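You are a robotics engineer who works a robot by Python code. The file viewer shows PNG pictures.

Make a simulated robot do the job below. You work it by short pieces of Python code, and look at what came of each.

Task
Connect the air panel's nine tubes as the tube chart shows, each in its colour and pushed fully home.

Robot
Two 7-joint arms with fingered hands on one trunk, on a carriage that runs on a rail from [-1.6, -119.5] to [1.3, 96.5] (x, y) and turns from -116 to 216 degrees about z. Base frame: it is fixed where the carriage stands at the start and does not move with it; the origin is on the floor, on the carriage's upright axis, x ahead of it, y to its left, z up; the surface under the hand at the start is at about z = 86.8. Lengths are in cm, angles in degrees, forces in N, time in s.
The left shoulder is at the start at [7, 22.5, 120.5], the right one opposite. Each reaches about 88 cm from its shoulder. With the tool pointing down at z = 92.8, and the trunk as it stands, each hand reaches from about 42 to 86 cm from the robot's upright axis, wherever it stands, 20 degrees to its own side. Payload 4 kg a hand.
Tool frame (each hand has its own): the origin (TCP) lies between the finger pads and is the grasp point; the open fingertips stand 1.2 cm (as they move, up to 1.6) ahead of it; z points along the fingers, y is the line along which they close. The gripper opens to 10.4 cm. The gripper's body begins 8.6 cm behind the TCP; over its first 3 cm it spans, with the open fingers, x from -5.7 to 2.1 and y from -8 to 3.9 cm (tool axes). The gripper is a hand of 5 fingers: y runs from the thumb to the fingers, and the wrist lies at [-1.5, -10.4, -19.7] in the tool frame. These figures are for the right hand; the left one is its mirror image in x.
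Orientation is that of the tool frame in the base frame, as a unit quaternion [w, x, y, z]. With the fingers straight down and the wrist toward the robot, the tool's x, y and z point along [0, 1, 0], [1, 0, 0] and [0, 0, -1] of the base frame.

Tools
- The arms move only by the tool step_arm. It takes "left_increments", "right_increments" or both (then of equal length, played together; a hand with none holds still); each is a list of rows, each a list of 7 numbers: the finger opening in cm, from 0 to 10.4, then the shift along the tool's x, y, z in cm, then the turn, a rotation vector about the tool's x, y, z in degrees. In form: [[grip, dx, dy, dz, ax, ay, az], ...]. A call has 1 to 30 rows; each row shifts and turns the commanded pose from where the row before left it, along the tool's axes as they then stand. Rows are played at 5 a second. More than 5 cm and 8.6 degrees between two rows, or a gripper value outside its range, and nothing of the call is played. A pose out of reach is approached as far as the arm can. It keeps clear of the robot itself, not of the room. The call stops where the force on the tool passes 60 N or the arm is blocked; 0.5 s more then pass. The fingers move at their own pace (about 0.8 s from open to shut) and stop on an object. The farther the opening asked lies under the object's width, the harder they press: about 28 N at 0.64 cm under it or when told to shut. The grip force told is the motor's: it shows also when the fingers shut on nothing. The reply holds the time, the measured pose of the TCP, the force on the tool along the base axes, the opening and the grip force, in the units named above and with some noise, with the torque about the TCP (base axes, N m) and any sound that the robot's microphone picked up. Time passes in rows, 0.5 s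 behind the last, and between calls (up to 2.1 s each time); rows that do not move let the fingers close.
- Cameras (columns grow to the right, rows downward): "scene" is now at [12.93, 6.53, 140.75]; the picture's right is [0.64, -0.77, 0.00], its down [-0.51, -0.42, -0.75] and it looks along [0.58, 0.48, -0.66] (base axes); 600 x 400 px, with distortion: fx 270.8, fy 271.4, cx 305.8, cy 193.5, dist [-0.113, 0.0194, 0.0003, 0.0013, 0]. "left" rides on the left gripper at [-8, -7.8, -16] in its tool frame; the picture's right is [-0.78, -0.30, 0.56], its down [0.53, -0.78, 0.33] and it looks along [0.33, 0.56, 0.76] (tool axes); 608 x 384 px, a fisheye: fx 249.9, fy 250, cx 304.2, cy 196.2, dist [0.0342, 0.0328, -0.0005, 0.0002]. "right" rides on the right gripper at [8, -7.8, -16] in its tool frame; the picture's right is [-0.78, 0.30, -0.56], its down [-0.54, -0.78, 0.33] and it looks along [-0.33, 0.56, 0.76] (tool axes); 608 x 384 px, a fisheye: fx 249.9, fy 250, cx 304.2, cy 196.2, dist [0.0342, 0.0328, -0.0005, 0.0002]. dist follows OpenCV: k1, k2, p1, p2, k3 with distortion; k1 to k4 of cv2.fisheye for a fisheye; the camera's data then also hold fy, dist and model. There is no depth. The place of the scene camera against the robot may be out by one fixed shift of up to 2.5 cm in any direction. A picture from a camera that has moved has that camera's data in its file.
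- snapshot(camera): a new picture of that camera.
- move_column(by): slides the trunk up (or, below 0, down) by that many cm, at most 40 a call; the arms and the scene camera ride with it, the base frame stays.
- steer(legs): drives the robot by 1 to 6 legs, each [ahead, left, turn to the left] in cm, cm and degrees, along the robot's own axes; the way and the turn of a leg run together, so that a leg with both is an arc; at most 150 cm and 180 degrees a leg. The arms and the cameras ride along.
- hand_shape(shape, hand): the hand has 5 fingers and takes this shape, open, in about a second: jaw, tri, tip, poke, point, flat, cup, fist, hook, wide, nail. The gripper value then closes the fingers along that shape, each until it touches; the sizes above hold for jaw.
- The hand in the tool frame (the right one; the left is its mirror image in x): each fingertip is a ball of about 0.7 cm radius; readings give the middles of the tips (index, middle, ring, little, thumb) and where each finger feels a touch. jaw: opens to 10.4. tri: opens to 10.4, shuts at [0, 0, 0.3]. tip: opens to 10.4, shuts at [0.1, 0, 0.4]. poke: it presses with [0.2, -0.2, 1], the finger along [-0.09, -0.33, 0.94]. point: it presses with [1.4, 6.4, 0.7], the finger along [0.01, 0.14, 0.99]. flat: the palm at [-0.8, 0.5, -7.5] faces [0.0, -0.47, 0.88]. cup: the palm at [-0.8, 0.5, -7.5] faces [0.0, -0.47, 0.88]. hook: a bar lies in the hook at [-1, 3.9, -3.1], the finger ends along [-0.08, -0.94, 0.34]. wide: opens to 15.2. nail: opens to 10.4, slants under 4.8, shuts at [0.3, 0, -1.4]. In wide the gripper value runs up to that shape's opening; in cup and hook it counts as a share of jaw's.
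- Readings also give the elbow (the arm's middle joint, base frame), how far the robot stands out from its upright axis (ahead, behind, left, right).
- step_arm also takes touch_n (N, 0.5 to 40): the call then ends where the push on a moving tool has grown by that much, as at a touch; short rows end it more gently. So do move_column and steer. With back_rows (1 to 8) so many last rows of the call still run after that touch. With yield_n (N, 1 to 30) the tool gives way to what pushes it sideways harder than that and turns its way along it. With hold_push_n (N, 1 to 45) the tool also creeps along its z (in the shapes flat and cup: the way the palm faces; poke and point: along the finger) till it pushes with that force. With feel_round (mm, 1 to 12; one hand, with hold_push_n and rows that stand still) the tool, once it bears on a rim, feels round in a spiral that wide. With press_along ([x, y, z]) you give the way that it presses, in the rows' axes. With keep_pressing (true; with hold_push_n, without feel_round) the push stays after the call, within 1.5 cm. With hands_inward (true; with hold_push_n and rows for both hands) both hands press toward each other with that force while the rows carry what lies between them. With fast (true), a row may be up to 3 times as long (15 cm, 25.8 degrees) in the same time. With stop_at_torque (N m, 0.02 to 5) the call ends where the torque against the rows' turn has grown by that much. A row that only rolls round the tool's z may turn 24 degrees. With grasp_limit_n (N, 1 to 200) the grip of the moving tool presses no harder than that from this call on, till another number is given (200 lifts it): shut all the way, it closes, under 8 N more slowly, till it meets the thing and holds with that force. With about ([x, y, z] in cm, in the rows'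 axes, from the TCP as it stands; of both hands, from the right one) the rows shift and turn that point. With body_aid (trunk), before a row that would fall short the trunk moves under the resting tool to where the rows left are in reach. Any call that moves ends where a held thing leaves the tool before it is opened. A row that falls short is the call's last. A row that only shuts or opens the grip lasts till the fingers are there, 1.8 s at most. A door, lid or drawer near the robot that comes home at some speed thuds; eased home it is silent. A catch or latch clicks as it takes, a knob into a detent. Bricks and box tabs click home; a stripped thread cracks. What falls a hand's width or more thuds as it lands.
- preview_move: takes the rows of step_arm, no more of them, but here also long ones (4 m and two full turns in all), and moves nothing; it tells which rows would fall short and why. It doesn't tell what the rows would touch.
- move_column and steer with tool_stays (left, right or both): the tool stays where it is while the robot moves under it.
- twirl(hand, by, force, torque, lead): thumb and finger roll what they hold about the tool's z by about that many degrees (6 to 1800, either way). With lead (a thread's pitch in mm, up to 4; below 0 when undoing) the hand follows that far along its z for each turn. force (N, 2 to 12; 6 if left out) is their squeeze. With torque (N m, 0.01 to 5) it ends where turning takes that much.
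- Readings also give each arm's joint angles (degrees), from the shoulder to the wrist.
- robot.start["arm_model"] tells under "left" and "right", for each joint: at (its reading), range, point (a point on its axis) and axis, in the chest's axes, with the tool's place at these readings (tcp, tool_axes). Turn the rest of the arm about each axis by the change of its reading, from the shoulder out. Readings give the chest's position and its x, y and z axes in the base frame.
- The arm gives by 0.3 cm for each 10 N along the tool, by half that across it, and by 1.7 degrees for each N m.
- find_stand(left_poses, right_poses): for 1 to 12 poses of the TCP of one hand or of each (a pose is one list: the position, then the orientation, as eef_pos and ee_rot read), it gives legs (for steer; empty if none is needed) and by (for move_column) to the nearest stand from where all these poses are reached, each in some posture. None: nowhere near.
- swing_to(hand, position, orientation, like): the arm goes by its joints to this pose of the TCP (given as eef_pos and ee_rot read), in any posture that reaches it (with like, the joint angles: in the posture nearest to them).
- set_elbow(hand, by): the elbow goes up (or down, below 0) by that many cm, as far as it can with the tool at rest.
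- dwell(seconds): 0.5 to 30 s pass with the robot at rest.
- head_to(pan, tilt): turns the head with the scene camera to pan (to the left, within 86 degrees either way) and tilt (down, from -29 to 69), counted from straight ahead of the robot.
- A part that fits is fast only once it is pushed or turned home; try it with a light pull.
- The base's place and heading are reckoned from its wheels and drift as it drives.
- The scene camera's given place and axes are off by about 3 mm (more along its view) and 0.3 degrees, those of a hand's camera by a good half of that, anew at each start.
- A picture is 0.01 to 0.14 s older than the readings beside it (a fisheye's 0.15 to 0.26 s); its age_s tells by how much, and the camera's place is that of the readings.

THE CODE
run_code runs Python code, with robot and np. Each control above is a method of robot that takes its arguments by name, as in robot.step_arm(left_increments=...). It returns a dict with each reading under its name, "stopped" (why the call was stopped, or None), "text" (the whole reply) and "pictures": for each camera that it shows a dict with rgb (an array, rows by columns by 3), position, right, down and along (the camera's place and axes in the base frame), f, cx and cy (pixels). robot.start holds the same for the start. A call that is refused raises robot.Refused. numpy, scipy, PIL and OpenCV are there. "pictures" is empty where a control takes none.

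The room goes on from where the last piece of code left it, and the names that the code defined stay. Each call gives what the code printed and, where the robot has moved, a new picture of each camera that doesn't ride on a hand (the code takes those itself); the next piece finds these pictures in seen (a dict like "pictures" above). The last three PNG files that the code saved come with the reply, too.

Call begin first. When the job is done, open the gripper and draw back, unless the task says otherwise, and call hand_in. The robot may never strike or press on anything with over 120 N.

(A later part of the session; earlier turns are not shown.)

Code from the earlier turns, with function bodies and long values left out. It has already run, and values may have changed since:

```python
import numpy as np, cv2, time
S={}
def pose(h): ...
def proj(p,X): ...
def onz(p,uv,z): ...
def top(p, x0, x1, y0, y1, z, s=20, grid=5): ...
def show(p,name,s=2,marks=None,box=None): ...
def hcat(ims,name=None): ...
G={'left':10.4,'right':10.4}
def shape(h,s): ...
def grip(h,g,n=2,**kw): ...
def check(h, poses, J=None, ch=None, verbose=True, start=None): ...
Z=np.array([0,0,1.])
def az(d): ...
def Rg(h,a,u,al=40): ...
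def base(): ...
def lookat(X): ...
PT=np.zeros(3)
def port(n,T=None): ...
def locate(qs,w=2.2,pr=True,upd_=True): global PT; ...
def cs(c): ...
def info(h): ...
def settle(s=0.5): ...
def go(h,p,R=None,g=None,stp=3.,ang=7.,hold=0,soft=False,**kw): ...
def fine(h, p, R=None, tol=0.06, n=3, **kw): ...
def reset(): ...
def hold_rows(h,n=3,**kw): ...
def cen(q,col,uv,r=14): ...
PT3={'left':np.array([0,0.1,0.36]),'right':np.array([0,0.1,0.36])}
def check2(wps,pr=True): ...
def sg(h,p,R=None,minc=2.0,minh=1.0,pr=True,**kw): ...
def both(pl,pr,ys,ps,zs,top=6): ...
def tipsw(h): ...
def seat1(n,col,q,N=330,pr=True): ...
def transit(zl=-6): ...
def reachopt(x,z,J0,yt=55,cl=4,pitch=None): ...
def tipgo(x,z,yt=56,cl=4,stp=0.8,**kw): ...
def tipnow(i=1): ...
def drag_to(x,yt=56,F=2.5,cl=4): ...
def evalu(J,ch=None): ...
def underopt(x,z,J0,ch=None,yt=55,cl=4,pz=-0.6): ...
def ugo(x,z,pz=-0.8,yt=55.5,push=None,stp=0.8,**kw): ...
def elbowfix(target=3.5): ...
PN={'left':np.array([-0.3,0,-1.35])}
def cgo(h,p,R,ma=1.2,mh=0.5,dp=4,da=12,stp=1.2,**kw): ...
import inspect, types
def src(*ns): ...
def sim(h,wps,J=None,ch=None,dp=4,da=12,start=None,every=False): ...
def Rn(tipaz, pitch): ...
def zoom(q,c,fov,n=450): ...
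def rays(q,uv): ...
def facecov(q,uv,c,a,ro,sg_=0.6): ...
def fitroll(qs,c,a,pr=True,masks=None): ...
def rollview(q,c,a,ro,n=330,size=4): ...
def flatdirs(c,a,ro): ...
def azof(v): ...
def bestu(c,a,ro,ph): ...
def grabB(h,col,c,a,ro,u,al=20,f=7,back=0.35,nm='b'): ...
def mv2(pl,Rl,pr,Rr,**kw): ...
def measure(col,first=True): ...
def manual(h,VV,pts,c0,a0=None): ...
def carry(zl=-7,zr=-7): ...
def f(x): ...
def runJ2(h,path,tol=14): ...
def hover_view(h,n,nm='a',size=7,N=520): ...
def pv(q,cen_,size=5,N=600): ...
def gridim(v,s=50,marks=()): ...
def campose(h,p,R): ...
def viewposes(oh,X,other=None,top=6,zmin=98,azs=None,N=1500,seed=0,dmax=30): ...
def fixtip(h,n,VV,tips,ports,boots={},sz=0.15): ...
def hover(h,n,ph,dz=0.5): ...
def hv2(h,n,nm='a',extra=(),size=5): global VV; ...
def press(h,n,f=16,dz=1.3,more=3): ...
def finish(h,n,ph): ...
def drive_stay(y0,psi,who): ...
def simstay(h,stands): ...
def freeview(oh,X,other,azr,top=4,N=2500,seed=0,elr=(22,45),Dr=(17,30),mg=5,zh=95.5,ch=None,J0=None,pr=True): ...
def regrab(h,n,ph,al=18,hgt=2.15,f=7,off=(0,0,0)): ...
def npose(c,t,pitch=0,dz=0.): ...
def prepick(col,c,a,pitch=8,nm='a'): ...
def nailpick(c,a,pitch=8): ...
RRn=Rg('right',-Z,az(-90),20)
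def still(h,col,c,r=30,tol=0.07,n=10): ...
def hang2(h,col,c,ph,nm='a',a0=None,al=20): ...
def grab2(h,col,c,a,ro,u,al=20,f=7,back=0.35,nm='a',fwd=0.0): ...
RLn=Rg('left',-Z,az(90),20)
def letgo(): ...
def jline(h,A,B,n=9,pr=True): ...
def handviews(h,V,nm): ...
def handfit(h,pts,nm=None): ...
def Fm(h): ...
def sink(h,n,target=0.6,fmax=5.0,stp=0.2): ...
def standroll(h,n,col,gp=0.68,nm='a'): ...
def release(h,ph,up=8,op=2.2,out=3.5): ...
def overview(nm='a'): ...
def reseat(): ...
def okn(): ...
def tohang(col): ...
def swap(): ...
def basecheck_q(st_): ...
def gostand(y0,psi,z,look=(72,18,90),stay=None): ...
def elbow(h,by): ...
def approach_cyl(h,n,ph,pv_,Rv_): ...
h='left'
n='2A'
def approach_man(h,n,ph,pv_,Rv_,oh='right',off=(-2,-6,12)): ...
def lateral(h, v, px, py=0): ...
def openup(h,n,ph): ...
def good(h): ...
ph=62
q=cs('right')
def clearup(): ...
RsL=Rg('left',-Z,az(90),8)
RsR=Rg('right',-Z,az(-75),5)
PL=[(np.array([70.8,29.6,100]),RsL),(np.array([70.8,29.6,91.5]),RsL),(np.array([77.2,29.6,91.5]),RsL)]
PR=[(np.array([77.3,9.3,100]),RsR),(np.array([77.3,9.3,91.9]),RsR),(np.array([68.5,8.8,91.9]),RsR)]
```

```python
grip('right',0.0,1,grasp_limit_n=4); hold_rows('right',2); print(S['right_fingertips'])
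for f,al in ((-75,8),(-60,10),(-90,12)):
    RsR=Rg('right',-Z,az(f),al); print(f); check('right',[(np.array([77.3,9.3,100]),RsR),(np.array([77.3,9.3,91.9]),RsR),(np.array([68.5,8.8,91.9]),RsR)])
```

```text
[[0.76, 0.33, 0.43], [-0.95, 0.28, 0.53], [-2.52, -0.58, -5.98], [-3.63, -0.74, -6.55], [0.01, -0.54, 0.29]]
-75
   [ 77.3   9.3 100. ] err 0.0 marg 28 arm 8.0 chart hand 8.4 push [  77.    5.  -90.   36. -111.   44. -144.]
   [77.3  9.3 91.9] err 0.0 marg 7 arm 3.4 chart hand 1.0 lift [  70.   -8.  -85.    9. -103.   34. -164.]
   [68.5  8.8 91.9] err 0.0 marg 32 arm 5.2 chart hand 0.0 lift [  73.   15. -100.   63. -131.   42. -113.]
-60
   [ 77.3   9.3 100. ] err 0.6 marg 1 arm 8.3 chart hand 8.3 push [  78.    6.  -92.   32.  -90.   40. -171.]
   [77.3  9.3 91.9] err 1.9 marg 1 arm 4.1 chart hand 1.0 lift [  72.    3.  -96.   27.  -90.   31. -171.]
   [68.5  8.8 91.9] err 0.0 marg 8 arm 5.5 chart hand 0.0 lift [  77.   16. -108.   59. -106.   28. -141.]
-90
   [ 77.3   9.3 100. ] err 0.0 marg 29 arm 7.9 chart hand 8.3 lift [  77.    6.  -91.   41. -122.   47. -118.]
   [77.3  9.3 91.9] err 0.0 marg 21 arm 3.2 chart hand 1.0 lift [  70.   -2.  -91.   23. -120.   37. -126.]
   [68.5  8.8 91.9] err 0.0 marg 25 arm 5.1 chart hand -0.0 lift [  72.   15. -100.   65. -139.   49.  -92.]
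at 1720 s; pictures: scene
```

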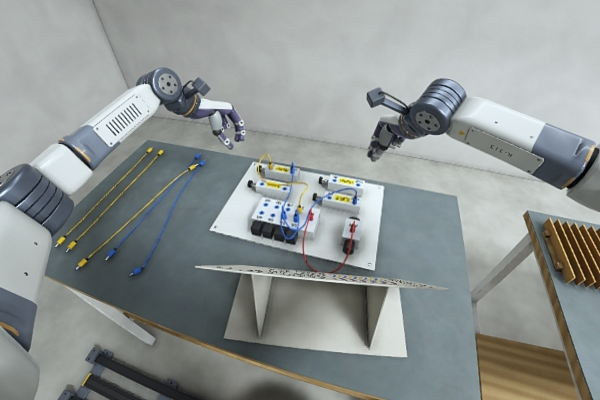

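```python
gostand(2,22,134)
RsR=Rg('right',-Z,az(-75),8)
sg('right',[77.0,9.6,101],RsR); sg('right',[77.0,9.6,92.1],RsR,stp=1,touch_n=3,minh=0.1)
ims=[zoom(cs('right'),[73,10,91],45,450)]
go('right',[68.8,9.0,92.1],RsR,stp=0.6,touch_n=3,hold=2); print(S['right_ft_force']); ims.append(zoom(cs('right'),[71,10,91],45,450))
go('right',[69.6,9.3,96],RsR,stp=0.8,touch_n=3); sg('right',[72,4,106],RsR); settle(); ims.append(top(cs('right'),56,86,-4,22,91,s=15))
hcat(ims,'a')
```

```text
base clr 15.6
base [-0.26  2.55 21.9 ] chest [0.07, 2.26, 133.92]
  right at [ 77.    9.5 101. ] arm clr 11.3 chart marg 44 [  77.   34.  -92.   65. -120.   46. -127.]
  right at [77.   9.6 92.3] arm clr 7.1 chart marg 42 [  70.   28.  -93.   54. -122.   36. -128.]
[0.4, 0.0, -0.2]
  right at [ 72.1   4.2 106. ] arm clr 15.1 chart marg 42 [  80.   48.  -90.   87. -122.   53. -121.]
at 1742 s; pictures: scene, a.png
```

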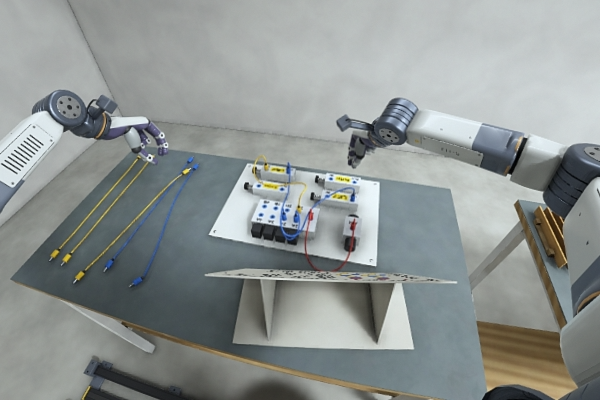

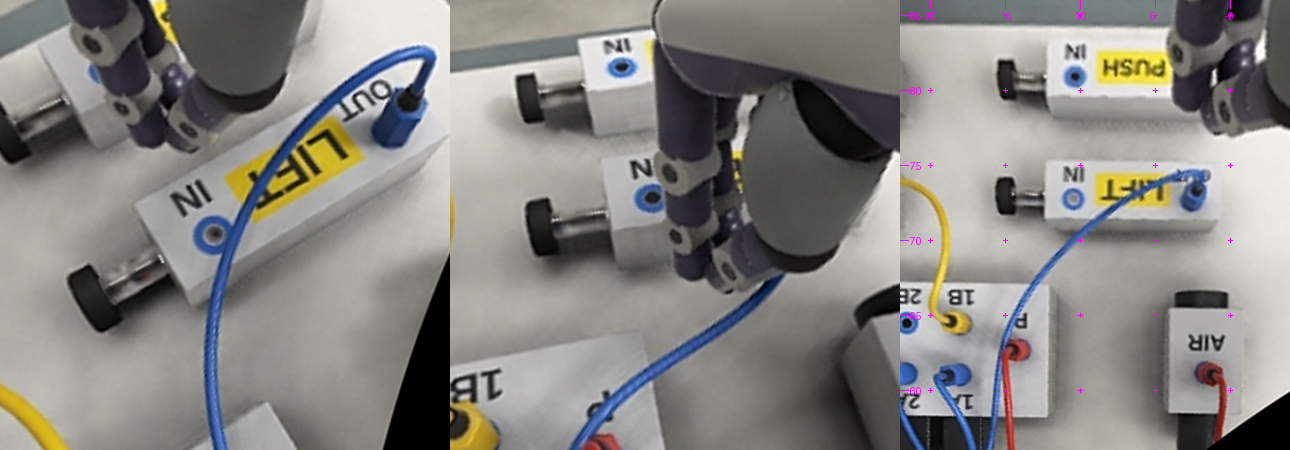

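```python
transit(); gostand(14,-10,130)
grip('left',0.0,1,grasp_limit_n=4); hold_rows('left',2)
sg('left',[70.6,29.6,104],RsL); settle(); locate([cs('left')]); zt=port('STOPOUT')[2]
sg('left',[70.6,29.6,93],RsL,stp=1.2,touch_n=3); go('left',[70.6,29.6,zt+1.38],RsL,stp=0.3,touch_n=2.5,hold=2,soft=True); fine('left',[70.6,29.6,zt+1.38],RsL,n=1,touch_n=2.5)
print(tipsw('left').round(2),zt,S['left_ft_force']); ims=[zoom(cs('left'),[73,29.6,90.5],35,450)]
go('left',[77.0,29.6,zt+1.38],RsL,stp=0.5,touch_n=4,hold=2,soft=True); print(pose('left')[0],S['left_ft_force']); ims.append(zoom(cs('left'),[76,29.6,90.5],35,450))
p=pose('left')[0]; go('left',p+[-1.2,0,2.5],RsL,stp=0.6,touch_n=3); sg('left',[70,38,106],RsL); settle(); ims.append(top(cs('left'),58,88,14,42,91,s=15))
hcat(ims,'a')
```

```text
gap 38.4 dist 46 | l err 0.0 m 39 arm 29.0 hand 28.2 [ 87  62 -63  97  94 -76  13] | r err 0.0 m 27 arm 16.5 hand 17.5 [ 103   53  -77  102  -89   75 -145]
  base clr 19.3
base [  0.32  13.66 -10.3 ] chest [0.14, 13.63, 134.51]
  left at [ 70.6  29.9 103.8] arm clr 17.7 chart marg 53 [ 69.  52. -71.  90.  53. -62.  55.]
panel [ 0.1   0.01 -0.03] 9 rms 0.035
  left at [70.8 29.7 93. ] arm clr 16.4 chart marg 62 [ 60.  48. -75.  82.  45. -50.  58.]
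[[70.9  28.6  91.42]
 [70.86 30.26 91.4 ]
 [70.   29.46 91.35]] 90.32019667672218 [0.7, 0.7, -0.5]
[76.98 29.53 91.68] [0.5, 0.4, -0.3]
  left at [ 69.8  37.9 106.2] arm clr 19.8 chart marg 53 [ 70.  62. -70.  91.  62. -59.  45.]
at 1772 s; pictures: scene, a.png
```

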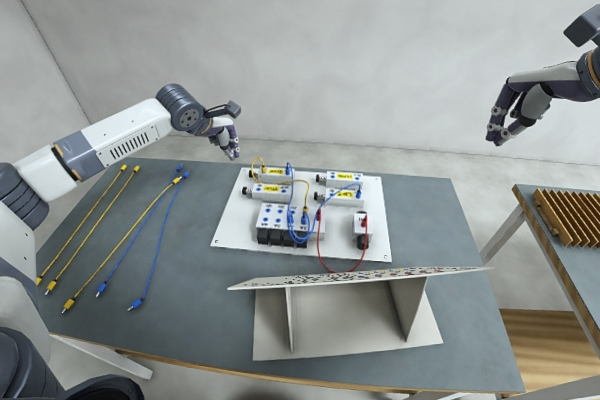

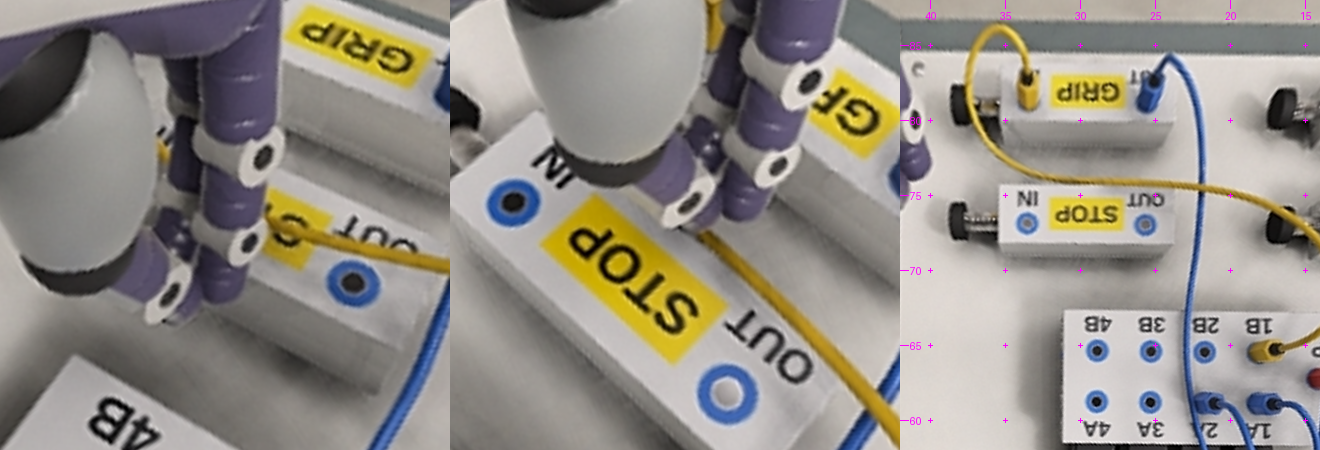

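```python
def topick(col,xy,t=0):
    transit(); c=np.array([xy[0],xy[1],86.65])
    gostand(c[1]-20,-41,128 if c[0]>83.5 else 130,look=(65,c[1],86))
    shape('left','nail'); G['left']=10.4; grip('left',2.5,1,grasp_limit_n=5)
    sg('left',[c[0]-12,c[1]-2,108],Rn(-50,0),pr=False)
    return prepick(col,c,az(t))
c,a=topick('yellow',(84.6,84.3),-2)
```

```text
gap 38.4 dist 46 | l err 0.0 m 38 arm 20.1 hand 18.3 [ 86  62 -61  97  93 -77  13] | r err 0.0 m 27 arm 28.0 hand 19.6 [ 103   53  -77  102  -89   74 -145]
  base clr 11.9
base [  1.08  64.45 -42.  ] chest [0.73, 64.22, 130.35]
plug [83.58 84.13 86.65] a [ 1. -0.  0.] az -0.3 el 0.0 roll 0 rms 0.108 dil [0.66]
  left at [83.4 84.3 87.8] arm clr 16.1 table marg 29 [ 54.  59. -68.  48.  47. -86. 129.]
plug [83.62 84.17 86.65] a [ 1.   -0.01 -0.  ] az -0.6 el -0.0 roll 0 rms 0.216 dil [0.43]
at 1797 s; pictures: scene, a.png
```

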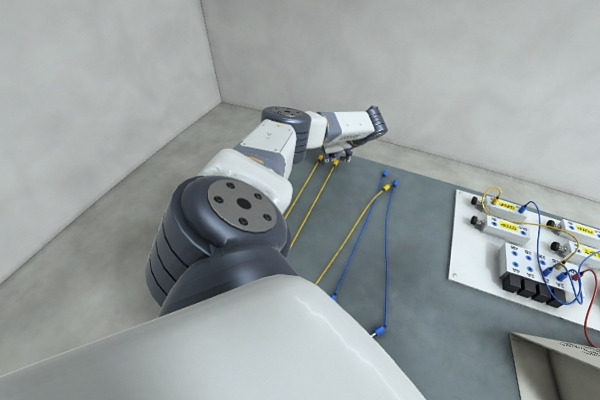

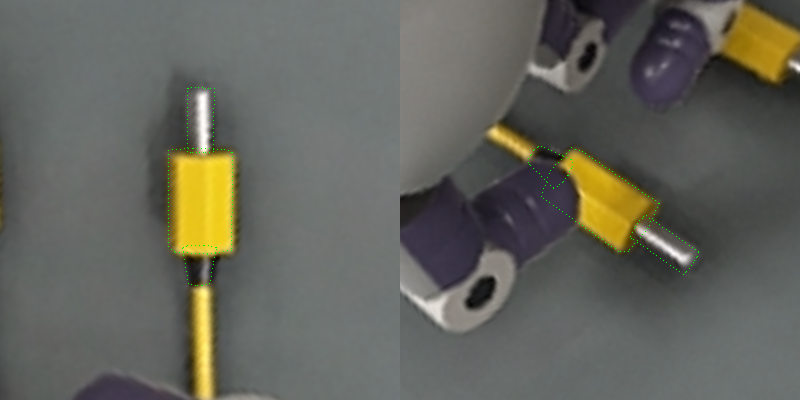

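```python
def liftoff(c,ys=None):
    x,y=c[:2]; ys=min(y-1.5,90) if ys is None else ys
    for w in [([x-3,y-1,94],Rn(-22,25)),([x-7,y-2,102],Rn(-40,38))]: cgo('left',*w,dp=10,da=25,stp=1.5); okn()
    gostand(ys,-29,135,look=(60,y-4,100),stay='left'); okn()
    for w in [([69,y-3,114],Rn(-62,50)),([63,y-3,127],Rn(-78,60))]: cgo('left',*w,dp=10,da=25,stp=1.5); okn()
    for w in [([60,y-4,134],Rn(-79,64)),([59,ys-6,146],Rn(-80,69))]: cgo('left',*w,dp=10,da=25,stp=0.8); okn()
im=nailpick(c,a); hcat([im],'a'); okn(); t=S['left_touch']; assert max(t[0][2],t[4][2])<-1.1
liftoff(c); show(cs('scene'),'b',1.3)
```

```text
STOP stopped in row 8 (left hand): the force on the tool changed by as much as was asked; the commanded pose now lies on the row's line, as far along as the tool got
  down z 0.15485716794408977 [-0.1, -0.7, 0.4]
  left w 1.04 gf 5.0 F [0.0, -0.8, 3.0] tips [-0.32, 1.06, -1.38] [-0.33, -1.47, -1.66] touch [[-0.43, 0.78, -1.44], None, None, None, [-0.22, -0.82, -1.27]]
  left w 0.98 gf 5.2 F [0.6, 0.2, 0.2] tips [-0.32, 1.06, -1.38] [-0.27, -1.44, -1.46] touch [[-0.44, 0.48, -1.47], None, None, None, [-0.21, -0.73, -1.26]]
  left w 0.99 gf 3.8 F [0.6, 0.3, -0.3] tips [-0.28, 1.05, -1.35] [-0.27, -1.44, -1.46] touch [[-0.27, 0.61, -1.46], None, None, None, [-0.18, -0.76, -1.31]]
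  at [80.54 83.28 93.59] [ 43.  82. -67.  89.  38. -72. 143.] [20.5, 8.5]
  left w 0.99 gf 3.6 F [0.2, 0.8, 1.1] tips [-0.28, 1.05, -1.35] [-0.27, -1.44, -1.46] touch [[-0.33, 0.56, -1.44], None, None, None, [-0.28, -0.9, -1.29]]
  at [ 76.95  82.2  102.  ] [ 40. 102. -69. 110.  28. -52. 152.] [25.9, 16.0]
  left w 0.99 gf 3.4 F [0.0, 0.8, 0.3] tips [-0.28, 1.05, -1.35] [-0.27, -1.44, -1.46] touch [[-0.25, 0.64, -1.42], None, None, None, [-0.2, -0.78, -1.25]]
  base clr 12.7
base [  1.04  64.61 -28.7 ] chest [0.99, 64.28, 134.85]
base [  1.16  82.05 -28.8 ] chest [1.1, 82.02, 134.88]
  left w 0.98 gf 3.0 F [-0.9, 0.7, -1.1] tips [-0.28, 1.05, -1.35] [-0.27, -1.44, -1.46] touch [[-0.26, 0.55, -1.42], None, None, None, [-0.22, -0.8, -1.27]]
  at [ 69.05  81.24 114.06] [ 53.  71. -65. 120.  19. -62. 139.] [27.6, 26.9]
  left w 0.98 gf 3.3 F [-0.2, -0.2, -1.3] tips [-0.28, 1.05, -1.35] [-0.27, -1.44, -1.46] touch [[-0.29, 0.59, -1.32], None, None, None, [-0.36, -0.77, -1.24]]
  at [ 62.93  81.24 127.09] [ 59.  87. -56. 131.  40. -44. 128.] [25.5, 25.4]
  left w 0.98 gf 3.7 F [-0.9, 0.6, -0.6] tips [-0.28, 1.05, -1.35] [-0.27, -1.44, -1.46] touch [[-0.29, 0.6, -1.36], None, None, None, [-0.24, -0.77, -1.26]]
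  at [ 59.98  80.26 133.98] [ 64.  87. -49. 135.  50. -50. 127.] [22.8, 22.6]
  left w 0.98 gf 3.3 F [0.8, -0.6, -0.3] tips [-0.28, 1.05, -1.35] [-0.27, -1.44, -1.46] touch [[-0.31, 0.59, -1.46], None, None, None, [-0.18, -0.81, -1.29]]
  at [ 59.    76.61 146.07] [ 82.  72. -44. 128.  61. -68. 122.] [21.3, 21.2]
  left w 0.97 gf 3.9 F [-0.8, 0.1, 0.2] tips [-0.28, 1.05, -1.35] [-0.27, -1.44, -1.46] touch [[-0.33, 0.64, -1.41], None, None, None, [-0.28, -0.77, -1.25]]
at 1837 s; pictures: scene, a.png, b.png
```

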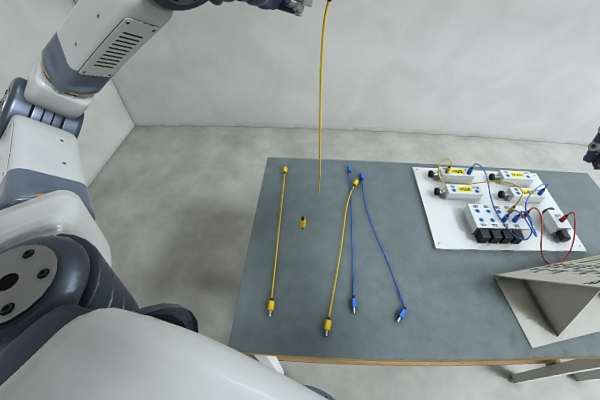

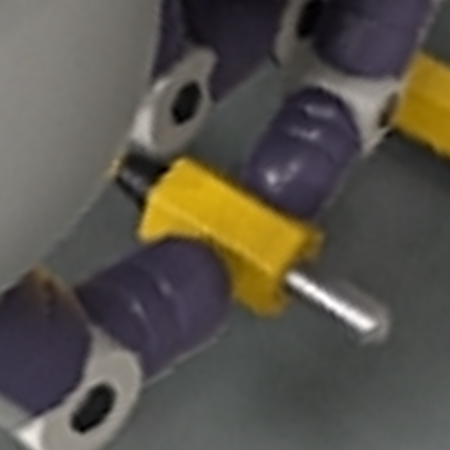

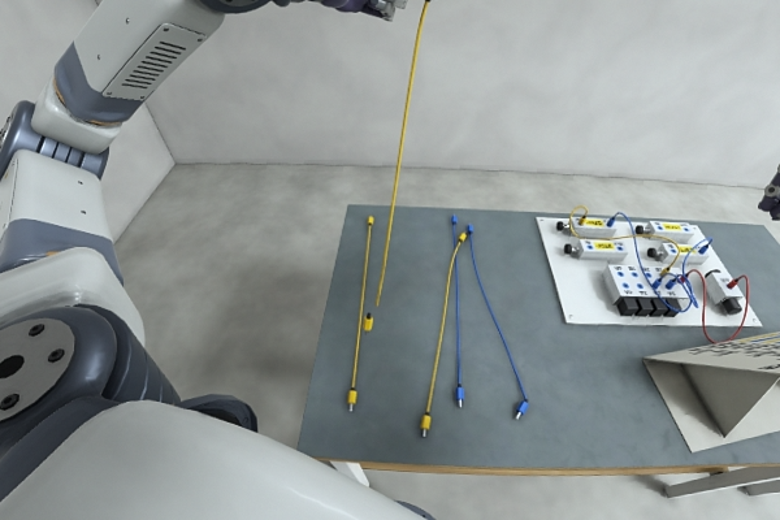

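```python
settle(5); okn(); zoom(cs('scene'),[59,78,105],40,600).save('a.png')
```

```text
left w 0.89 gf 3.5 F [0.5, 0.0, -0.1] tips [-0.31, 1.21, -1.24] [-0.31, -1.39, -1.62] touch [[-0.28, 0.55, -1.29], None, None, None, [-0.38, -0.69, -1.41]]
at 1844 s; pictures: scene, a.png
```

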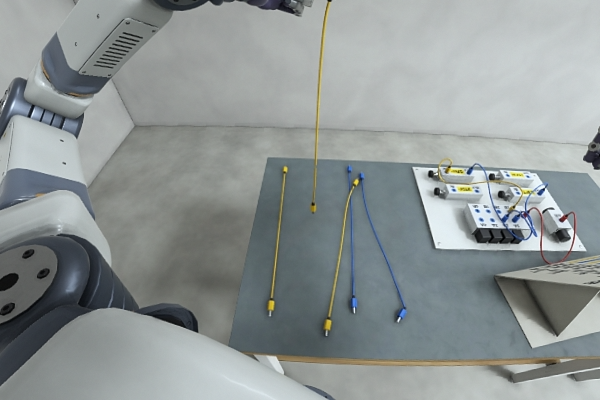

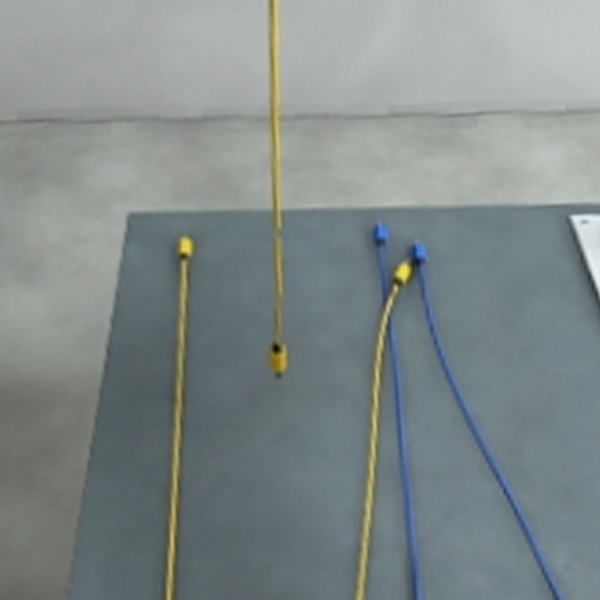

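```python
def OFF(): return np.array([0,base()[1]-55.3,0])
def tohang(col):
    o=OFF(); cgo('left',o+[59,49,152],Rn(-80,70),dp=10,stp=0.8); okn(); lookat(o+[60,50,110])
    grip('right',3.6,1,grasp_limit_n=7)
    sg('right',o+[52,28,122.],RRn,stp=4,pr=False); sg('right',o+[58,34,108.],RRn,stp=3,pr=False); settle(1.0)
    p,R=pose('left'); c=p+R@PN['left']-47*Z+[0,1.5,0]
    for i in range(6):
        us=[]
        for k in range(4): q=cs('right'); us.append(cen(q,col,proj(q,c),45)); hold_rows('right',1)
        d=np.ptp(np.array(us),axis=0).max(); print('  swing px',round(d,1))
        if d<2.5: break
        settle(4)
    return hang2('right',col,c,-90)
c,a,ro,Q=tohang('yellow'); okn()
```

```text
Traceback (most recent call last):
  File "code258", line 15, in <module>
    c,a,ro,Q=tohang('yellow'); okn()
             ~~~~~~^^^^^^^^^^
  File "code258", line 4, in tohang
    o=OFF(); cgo('left',o+[59,49,152],Rn(-80,70),dp=10,stp=0.8); okn(); lookat(o+[60,50,110])
             ~~~^^^^^^^^^^^^^^^^^^^^^^^^^^^^^^^^^^^^^^^^^^^^^^^
  File "code117", line 4, in cgo
    J,e,_=ikN(h,pp,RR,Jnow(h),it=10,marg=1); ca,chh=[v[0] for v in clearN(h,J[0])]
                                                                   ~~~~~~^^^^^^^^
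TypeError: unsupported operand type(s) for -: 'float' and 'function'
at 1844 s; pictures: none, as the robot has not moved
```

```python
import dis
def allnames(co):
    s=set(co.co_names)
    for k in co.co_consts:
        if hasattr(k,'co_names'): s|=allnames(k)
    return s
users=[k for k,v in list(globals().items()) if isinstance(v,types.FunctionType) and v.__globals__ is globals() and 'OFF' in allnames(v.__code__)]; print(users)
for k in users:
    if k in('tohang',): continue
    ins=list(dis.get_instructions(globals()[k]))
    for i,x in enumerate(ins):
        if x.argval=='OFF': print(k,':',' '.join(str(y.argrepr or y.opname) for y in ins[max(0,i-22):i+14]))
```

```text
['clear', 'search', 'locate', 'clearN', 'tohang']
clear : RESUME (99, None) best OB items + NULL|self CALL GET_ITER to L4 UNPACK_SEQUENCE k UNPACK_SEQUENCE c, hs R names TO_BOOL to L2 k, names CONTAINS_OP to L2 to L1 sdbox + NULL X OFF - c, hs R CALL r - min + NULL|self CALL d d, best 0 BINARY_SUBSCR bool(<)
search : full + NULL|self 6 6.5 CALL np linspace + NULL|self 6 5 6 CALL BUILD_TUPLE BINARY_SUBSCR r ('table', 'chart', 'chartback') GET_ITER to L20 n np minimum + NULL|self cl sdbox + NULL A OFF - BUILD_LIST OB n BINARY_SUBSCR LIST_EXTEND INTRINSIC_LIST_TO_TUPLE CALL_FUNCTION_EX r - min + NULL|self 1 CALL
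locate : np sqrt + NULL|self np mean + NULL|self s fun 2 ** CALL CALL % CALL POP_TOP upd_ TO_BOOL to L13 T PT T None 2 BINARY_SLICE OFF None 2 STORE_SLICE T RETURN_VALUE
clearN : None 2 BINARY_SLICE 99.0 CALL d OB items + NULL|self CALL GET_ITER to L7 UNPACK_SEQUENCE k UNPACK_SEQUENCE cc hs Rb np minimum + NULL|self d sdbox + NULL W OFF - cc hs Rb CALL rr - CALL d to L6 END_FOR POP_TOP np
at 1844 s; pictures: none, as the robot has not moved
```

```python
OFF=np.array([PT[0],PT[1],0.]); print(OFF)
def dyv(): return np.array([0,base()[1]-55.3,0])
def tohang(col):
    o=dyv(); cgo('left',o+[59,49,152],Rn(-80,70),dp=10,stp=0.8); okn(); lookat(o+[60,50,110])
    grip('right',3.6,1,grasp_limit_n=7)
    sg('right',o+[52,28,122.],RRn,stp=4,pr=False); sg('right',o+[58,34,108.],RRn,stp=3,pr=False); settle(1.0)
    p,R=pose('left'); c=p+R@PN['left']-47*Z+[0,1.5,0]
    for i in range(6):
        us=[]
        for k in range(4): q=cs('right'); us.append(cen(q,col,proj(q,c),45)); hold_rows('right',1)
        d=np.ptp(np.array(us),axis=0).max(); print('  swing px',round(d,1))
        if d<2.5: break
        settle(4)
    return hang2('right',col,c,-90)
c,a,ro,Q=tohang('yellow'); okn()
```

```text
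[0.1  0.01 0.  ]
  at [ 59.12  75.8  152.04] [ 90.  64. -42. 121.  65. -76. 119.] [21.3, 21.1]
  left w 0.87 gf 3.9 F [0.4, -0.5, -0.7] tips [-0.32, 1.0, -1.26] [-0.28, -1.42, -1.48] touch [[-0.27, 0.63, -1.42], None, None, None, [-0.44, -0.78, -1.34]]
  swing px 0.4
  rough [ 58.34  77.97 104.94] [1.73, 1.34]
plug [ 58.64  78.17 105.02] a [ 0.01 -0.   -1.  ] az -14.4 el -89.1 roll 8 rms 0.160 dil [ 0.16 -0.09 -0.02]
   view 0 n 324 best 3.0 contrast 1.52
   view 1 n 125 best 9.0 contrast 2.06
   view 2 n 228 best 57.0 contrast 1.34
  flats toward [-66, -126]
  left w 0.96 gf 3.4 F [-0.4, 0.0, -0.3] tips [-0.43, 0.99, -1.35] [-0.32, -1.33, -1.49] touch [[-0.39, 0.47, -1.5], None, None, None, [-0.29, -0.79, -1.42]]
at 1867 s; pictures: scene, a.png
```

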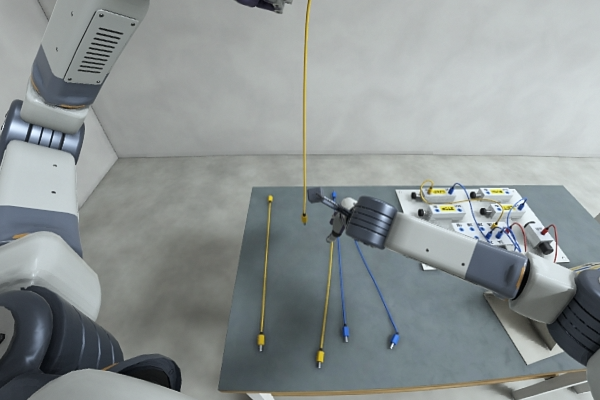

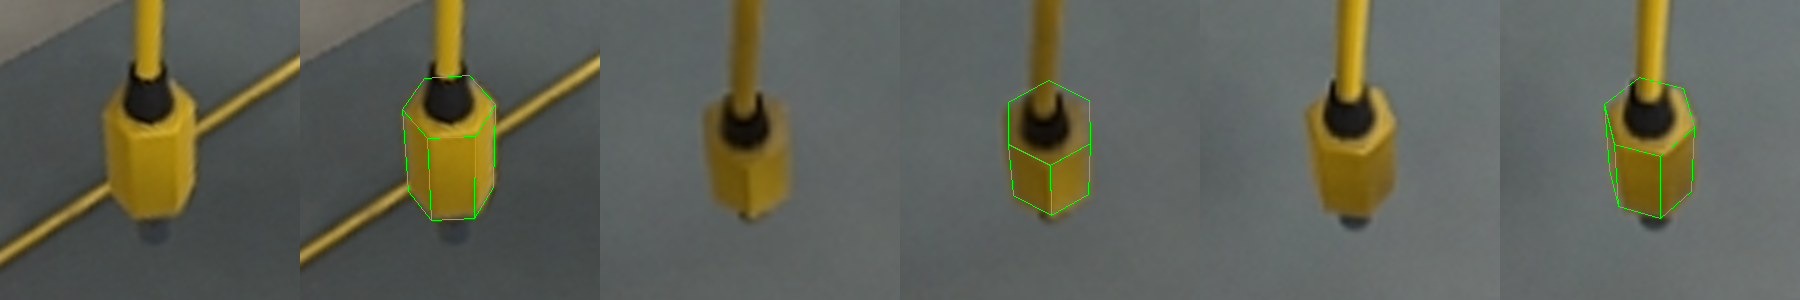

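```python
u=bestu(c,a,ro,-90)[0]; grab2('right','yellow',c,a,ro,u,fwd=-0.04); hold_rows('right',1,grasp_limit_n=6)
o=dyv(); sg('right',o+[58,44,112],RRn,stp=1.5)
LD=[(([66,55,146],Rn(-75,72)),([57,41,113],RRn)),(([70,55,129],Rn(-72,60)),([56,41,112],RRn)),(([73,55,112],Rn(-62,44)),([56,41,110],RRn)),(([74,55,98],Rn(-50,25)),([57,43,108],RRn)),(([74,55,88],Rn(-45,6)),([58,44,107],RRn))]
print(check2([((o+l[0],l[1]),(o+r[0],r[1])) for l,r in LD]))
```

```text
[ 60.6  73.5 105.8] err 0.0 marg 3 arm 14.7 chart hand 16.9 table [  78.   -1.  -91.   61.  -88.   43. -169.]
   [ 58.6  78.1 105.7] err 0.0 marg 14 arm 19.3 chart hand 18.4 table [  79.   -3.  -95.   67.  -93.   40. -158.]
  correction [-0.04 -0.08 -0.  ]
  right w 0.81 gf 5.8 F [-0.1, 0.1, 0.1] tips [0.85, 0.62, 0.31] [0.02, -1.28, 0.25] touch [[0.45, 0.15, 0.19], [-0.7, 0.53, 0.4], None, None, [-0.09, -0.65, 0.15]]
  right at [ 57.9  70.9 112. ] arm clr 18.5 chart marg 31 [  85.    8.  -92.   84. -115.   50. -117.]
  gap 19.4 dist 37 | l err 0.0 m 22 arm 42.9 hand 56.3 [ 74  78 -42 120  61 -56 118] | r err 0.0 m 36 arm 18.3 hand 25.6 [  86   13  -92   88 -113   50 -120]
  gap 19.5 dist 26 | l err 0.0 m 23 arm 42.6 hand 40.5 [ 60  79 -52 120  43 -49 122] | r err 0.0 m 37 arm 17.8 hand 24.6 [  85   14  -92   90 -115   49 -118]
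  gap 15.2 dist 22 | l err 0.0 m 25 arm 34.2 hand 25.3 [ 52  66 -61 110  24 -61 127] | r err 0.0 m 37 arm 17.0 hand 22.6 [  83   14  -93   90 -117   48 -117]
  gap 7.6 dist 23 | l err 0.0 m 38 arm 24.2 hand 12.6 [ 51  49 -69  92  21 -76 126] | r err 0.0 m 33 arm 16.5 hand 20.6 [  81   10  -94   86 -119   47 -116]
  gap 1.5 dist 27 | l err 0.0 m 35 arm 16.5 hand 2.7 [ 53  33 -73  65  26 -80 116] | r err 0.0 m 31 arm 16.6 hand 19.6 [  80    8  -95   82 -120   46 -117]
False
at 1881 s; pictures: scene, a.png
```

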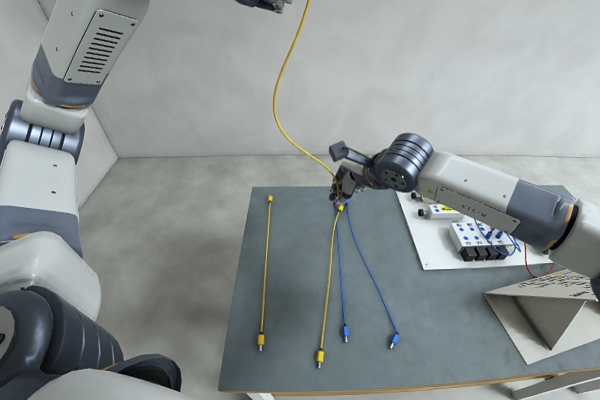

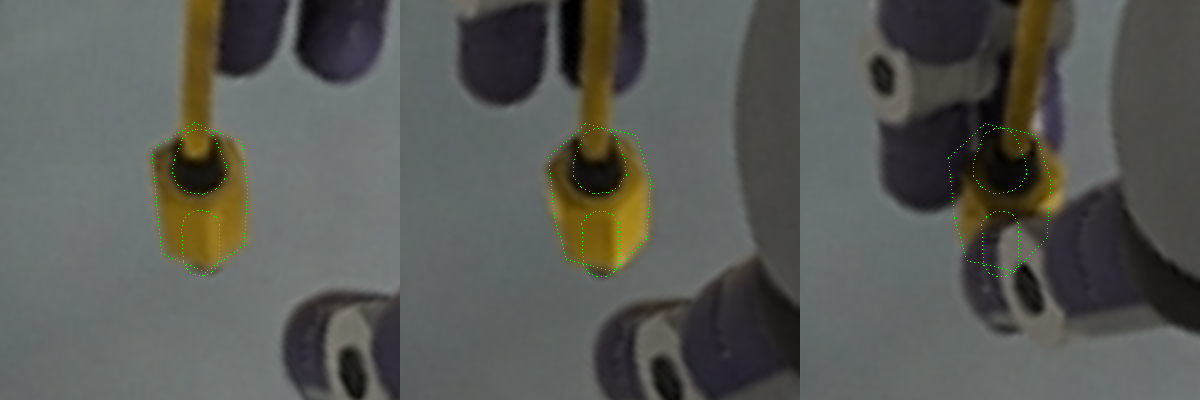

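```python
def unhand(h,c,a,u,al=20):
    R2=Rg(h,a,u,al); pg=c-0.35*a-R2@PT3[h]; sg(h,pg,R2,stp=1.2,pr=False); grip(h,3.6,2,grasp_limit_n=7); reset(); go(h,pg+4*u,R2,stp=1)
unhand('right',c,a,u); c,a,ro,Q=hang2('right','yellow',c,-90,nm='b'); u=bestu(c,a,ro,-90)[0]; grab2('right','yellow',c,a,ro,u,fwd=0.06); okn()
```

```text
rough [ 58.44  77.87 104.7 ] [2.02, 1.62]
plug [ 58.75  78.13 104.68] a [ 0.01 -0.01 -1.  ] az -69.7 el -89.1 roll 2 rms 0.150 dil [ 0.37 -0.13 -0.04]
   view 0 n 347 best 0.0 contrast 1.90
   view 1 n 133 best 9.0 contrast 1.13
   view 2 n 228 best 0.0 contrast 1.30
  flats toward [-120, -60]
   [ 56.1  73.7 105.4] err 0.0 marg 19 arm 17.1 chart hand 18.0 table [  75.    0.  -94.   90. -145.   72.  -74.]
   [ 58.6  78.  105.3] err 0.0 marg 15 arm 20.6 chart hand 18.0 table [  75.   -8.  -94.   80. -145.   71.  -75.]
  correction [-0.01 -0.11 -0.  ]
  right w 0.34 gf 4.6 F [-0.4, -0.5, 1.2] tips [0.93, 0.96, 0.42] [-0.1, -1.17, 0.2] touch [[0.75, 0.52, 0.36], [-0.52, 0.5, 0.46], None, None, [0.18, -0.71, 0.34]]
  left w 0.97 gf 3.4 F [0.4, 0.1, 0.3] tips [-0.29, 1.04, -1.35] [-0.36, -1.37, -1.48] touch [[-0.29, 0.64, -1.49], None, None, None, [-0.28, -0.74, -1.46]]
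at 1903 s; pictures: scene, b.png, a.png
```

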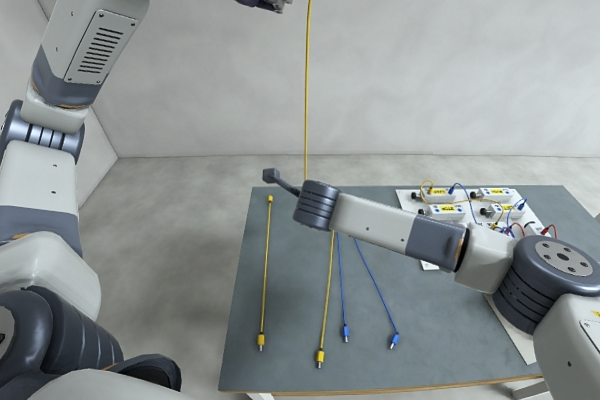

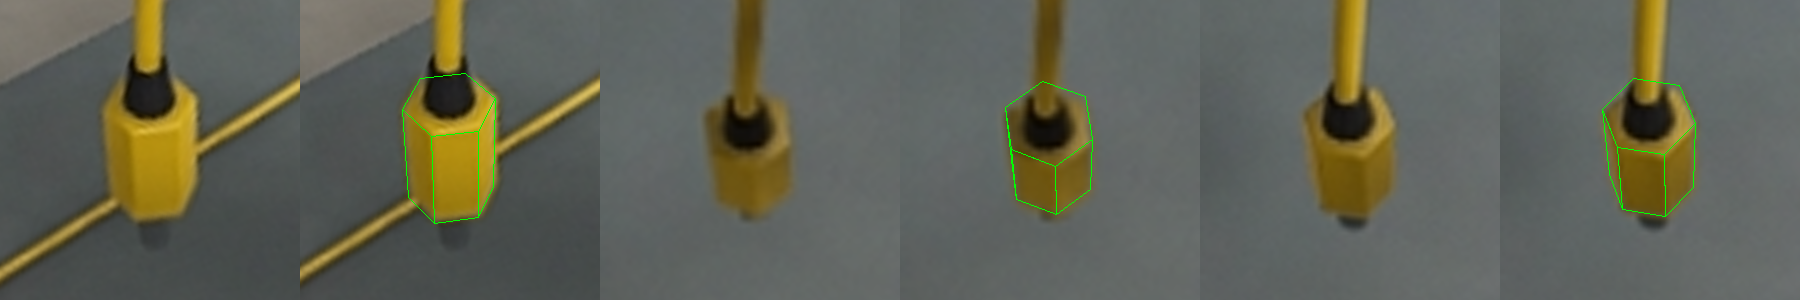

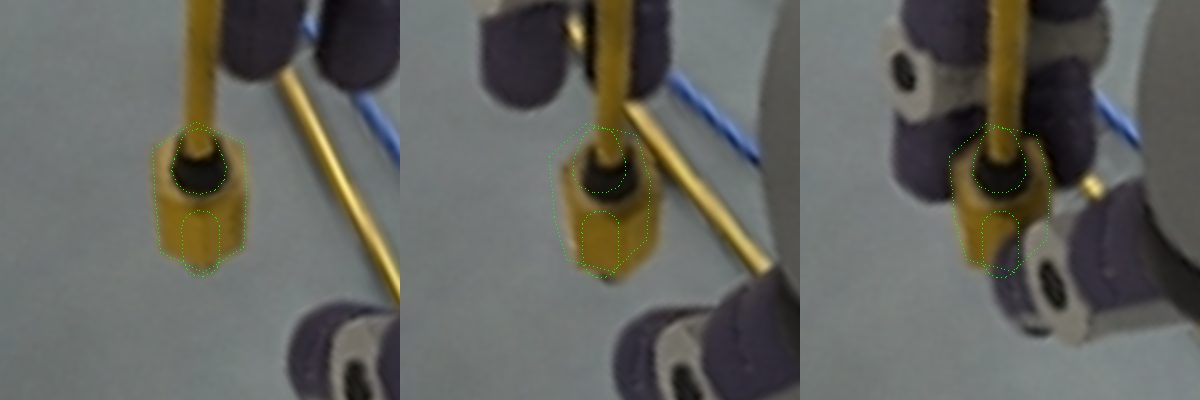

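```python
hold_rows('right',2); info('right'); sg('right',o+[58,44,112],RRn,stp=1.5); info('right')
for L_,R_2 in ((([72,57,89],Rn(-70,30)),([60,40,105],RRn)),(([72,57,89],Rn(-80,35)),([62,39,104],RRn)),(([70,56,89.5],Rn(-80,45)),([61,39,106],RRn)),(([70,56,90],Rn(-85,55)),([62,40,108],RRn))):
    print(check2([((o+l[0],l[1]),(o+r[0],r[1])) for l,r in LD[:3]+[(L_,R_2)]],pr=False)); check2([((o+L_[0],L_[1]),(o+R_2[0],R_2[1]))])
```

```text
right w 0.28 gf 4.3 F [0.2, 0.0, -0.2] tips [0.92, 0.93, 0.41] [-0.01, -1.2, 0.26] touch [[0.63, 0.48, 0.39], [-0.47, 0.38, 0.5], None, None, [0.25, -0.64, 0.48]]
  right at [ 58.   70.8 112. ] arm clr 17.8 chart marg 31 [  83.    8.  -90.   85. -117.   51. -118.]
  right w 0.39 gf 5.3 F [0.9, -0.1, -1.1] tips [0.92, 0.93, 0.41] [-0.01, -1.2, 0.26] touch [[0.65, 0.54, 0.41], [-0.46, 0.42, 0.45], None, None, [0.18, -0.62, 0.44]]
True
  gap 11.2 dist 26 | l err 0.0 m 15 arm 14.3 hand 3.6 [ 41  55 -73  87  11 -44 125] | r err 0.0 m 32 arm 15.3 hand 17.6 [  77    9  -93   76 -115   43 -127]
True
  gap 11.2 dist 25 | l err 0.0 m 16 arm 13.3 hand 3.2 [ 38  57 -70  84  12 -27 119] | r err 0.0 m 30 arm 15.5 hand 16.6 [  76    7  -92   69 -111   41 -134]
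True
  gap 10.6 dist 25 | l err 0.0 m 14 arm 11.4 hand 2.6 [ 29  58 -64  86  -7 -21 139] | r err 0.0 m 32 arm 15.7 hand 18.6 [  78    9  -92   73 -112   43 -131]
True
  gap 10.1 dist 25 | l err 0.0 m 15 arm 9.2 hand 2.0 [ 18  54 -47  80 -24  -4 150] | r err 0.0 m 30 arm 16.7 hand 20.6 [  80    7  -91   72 -110   45 -132]
at 1906 s; pictures: scene
```

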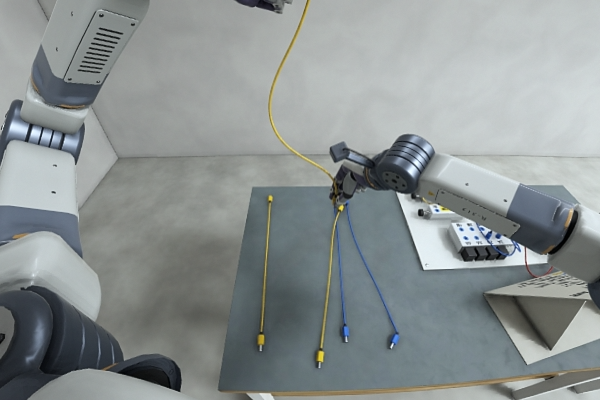

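```python
LD=[(([66,55,146],Rn(-75,72)),([57,41,113],RRn)),(([70,55,129],Rn(-72,60)),([56,41,112],RRn)),(([73,55,112],Rn(-66,46)),([57,40,110],RRn)),(([72,55,98],Rn(-70,36)),([59,39,107],RRn)),(([72,55,87.8],Rn(-70,28)),([60,39,105],RRn))]
def laydown():
    o=dyv(); assert check2([((o+l[0],l[1]),(o+r[0],r[1])) for l,r in LD],pr=False)
    for l,r in LD: mv2(o+l[0],l[1],o+r[0],r[1],stp=2.0 if l[0][2]>90 else 1.0)
    okn(); info('right'); ims=[show(cs('scene'),None,1.2)]
    grip('left',3.5,3,grasp_limit_n=7); reset(); p,R=pose('left'); go('left',p+[0.5,0,4],R,stp=1.0); sg('left',o+[71,66,106],Rn(-80,25),pr=False)
    ims.append(show(cs('scene'),None,1.2)); hcat(ims,'b')
    sg('right',o+[62,47,116],RRn,stp=1.2,pr=False); sg('right',o+[62,48,126],RRn,stp=0.9,pr=False); sg('right',o+[61,46,136],RRn,stp=0.7); info('right')
    sg('left',o+[64,62,107],RLn); shape('left','tri'); G['left']=10.4; grip('left',3.6,1); settle(2)
laydown(); show(cs('left'),'a',1.3)
```

```text
left w 0.87 gf 4.0 F [0.6, -0.1, 0.3] tips [-0.35, 1.05, -1.46] [-0.25, -1.43, -1.48] touch [[-0.5, 0.55, -1.37], None, None, None, [-0.28, -0.7, -1.4]]
  right w 0.22 gf 4.9 F [0.7, -1.1, -0.1] tips [1.06, 0.94, 0.47] [0.0, -1.14, 0.4] touch [[0.8, 0.42, 0.48], [-0.5, 0.33, 0.53], None, None, [0.32, -0.62, 0.38]]
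  right at [ 61.1  72.8 135.9] arm clr 32.3 chart marg 22 [ 108.   -1.  -82.   65.  -89.   64. -131.]
  right w 0.43 gf 4.6 F [0.0, 0.1, 0.2] tips [1.06, 0.94, 0.47] [-0.08, -1.2, 0.2] touch [[0.83, 0.53, 0.38], [-0.47, 0.38, 0.49], None, None, [0.18, -0.78, 0.34]]
  left at [ 64.2  88.9 107.2] arm clr 34.1 table marg 25 [ 49.  82. -64. 119.  44. -52.  87.]
at 1940 s; pictures: scene, b.png, a.png
```

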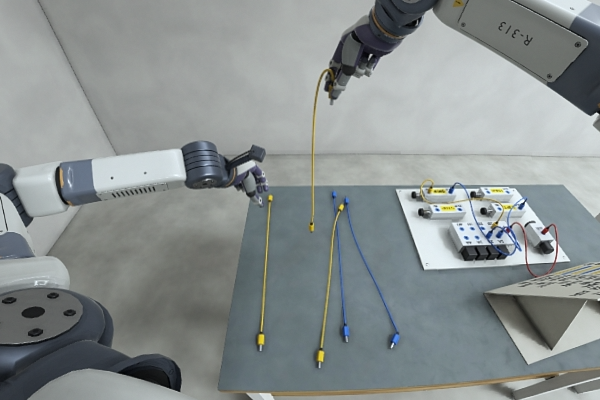

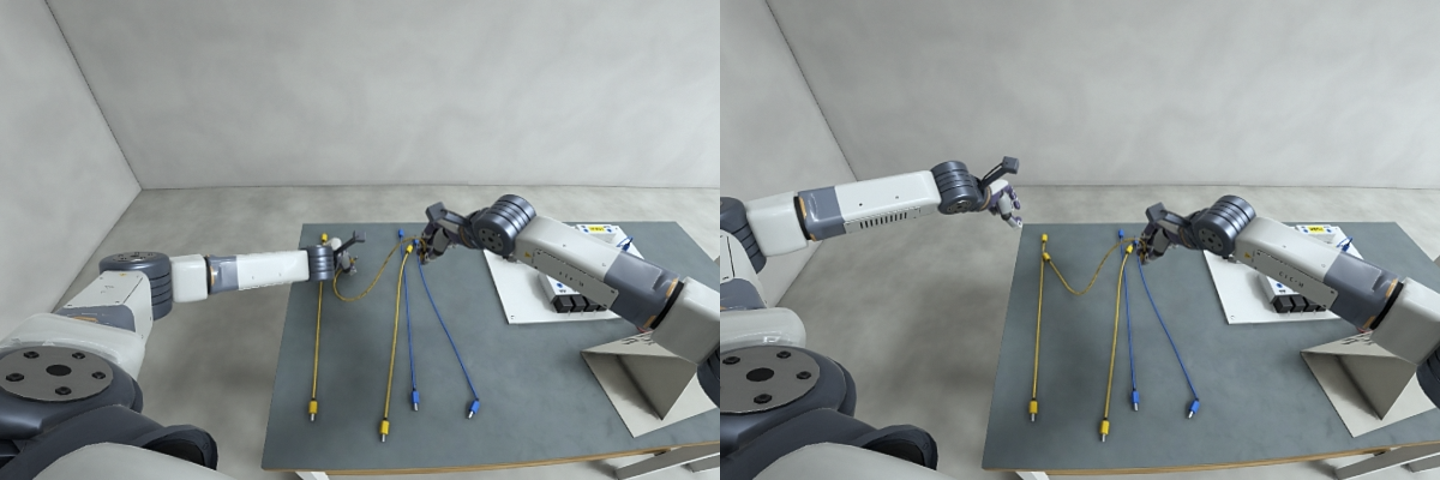

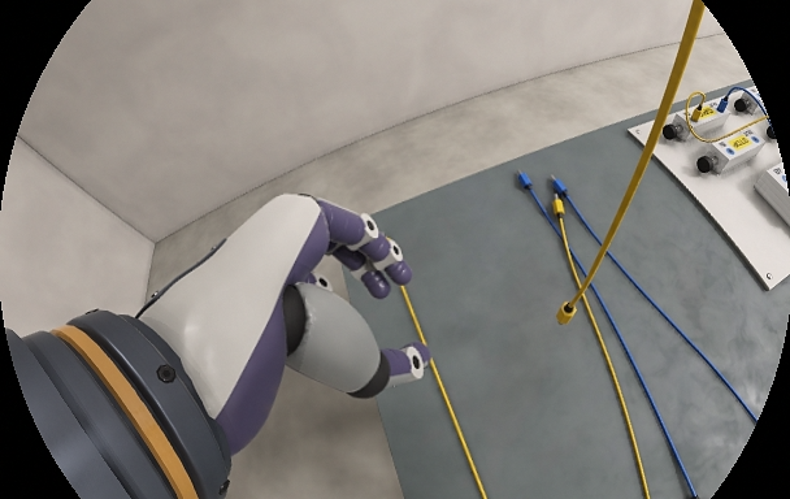

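```python
def findhang(col):
    p,R=pose('right'); c=p+[0.5,3,-40]; q=cs('left'); return onz(q,cen(q,col,proj(q,c),40),c[2])
c=findhang('yellow'); print(c)
c,a,ro,Q=hang2('left','yellow',c,90,nm='b'); u=bestu(c,a,ro,90)[0]; grab2('left','yellow',c,a,ro,u,fwd=-0.04); hold_rows('left',2,grasp_limit_n=5); info('left')
```

```text
[62.53 76.38 95.89]
  rough [62.66 76.26 95.84] [2.61, 2.17]
plug [62.88 76.11 96.11] a [-0.02  0.03 -1.  ] az 123.5 el -88.3 roll -23 rms 0.259 dil [-0.11  0.07  0.1 ]
   view 0 n 363 best 48.0 contrast 2.21
   view 1 n 158 best 39.0 contrast 1.34
   view 2 n 281 best 30.0 contrast 1.92
  flats toward [75, 135]
   [64.1 81.  96.9] err 0.0 marg 40 arm 24.3 table hand 9.5 table [ 50.  65. -75. 104.  40. -41.  76.]
   [62.8 76.2 96.8] err 0.0 marg 40 arm 24.2 table hand 9.4 table [ 51.  59. -75. 104.  36. -47.  81.]
  correction [-0.06  0.13 -0.  ]
  left w 0.64 gf 6.4 F [0.0, 0.9, -0.7] tips [-0.89, 1.04, 0.37] [0.03, -0.95, 0.33] touch [[-0.44, 0.69, 0.36], [0.55, 0.87, 0.6], None, None, [0.11, -0.51, 0.36]]
  left w 0.6 gf 4.9 F [-0.4, 0.5, 0.1] tips [-0.89, 1.04, 0.37] [-0.01, -1.08, 0.32] touch [[-0.45, 0.69, 0.38], [0.59, 0.74, 0.57], None, None, [0.08, -0.46, 0.32]]
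at 1955 s; pictures: scene, b.png, a.png
```

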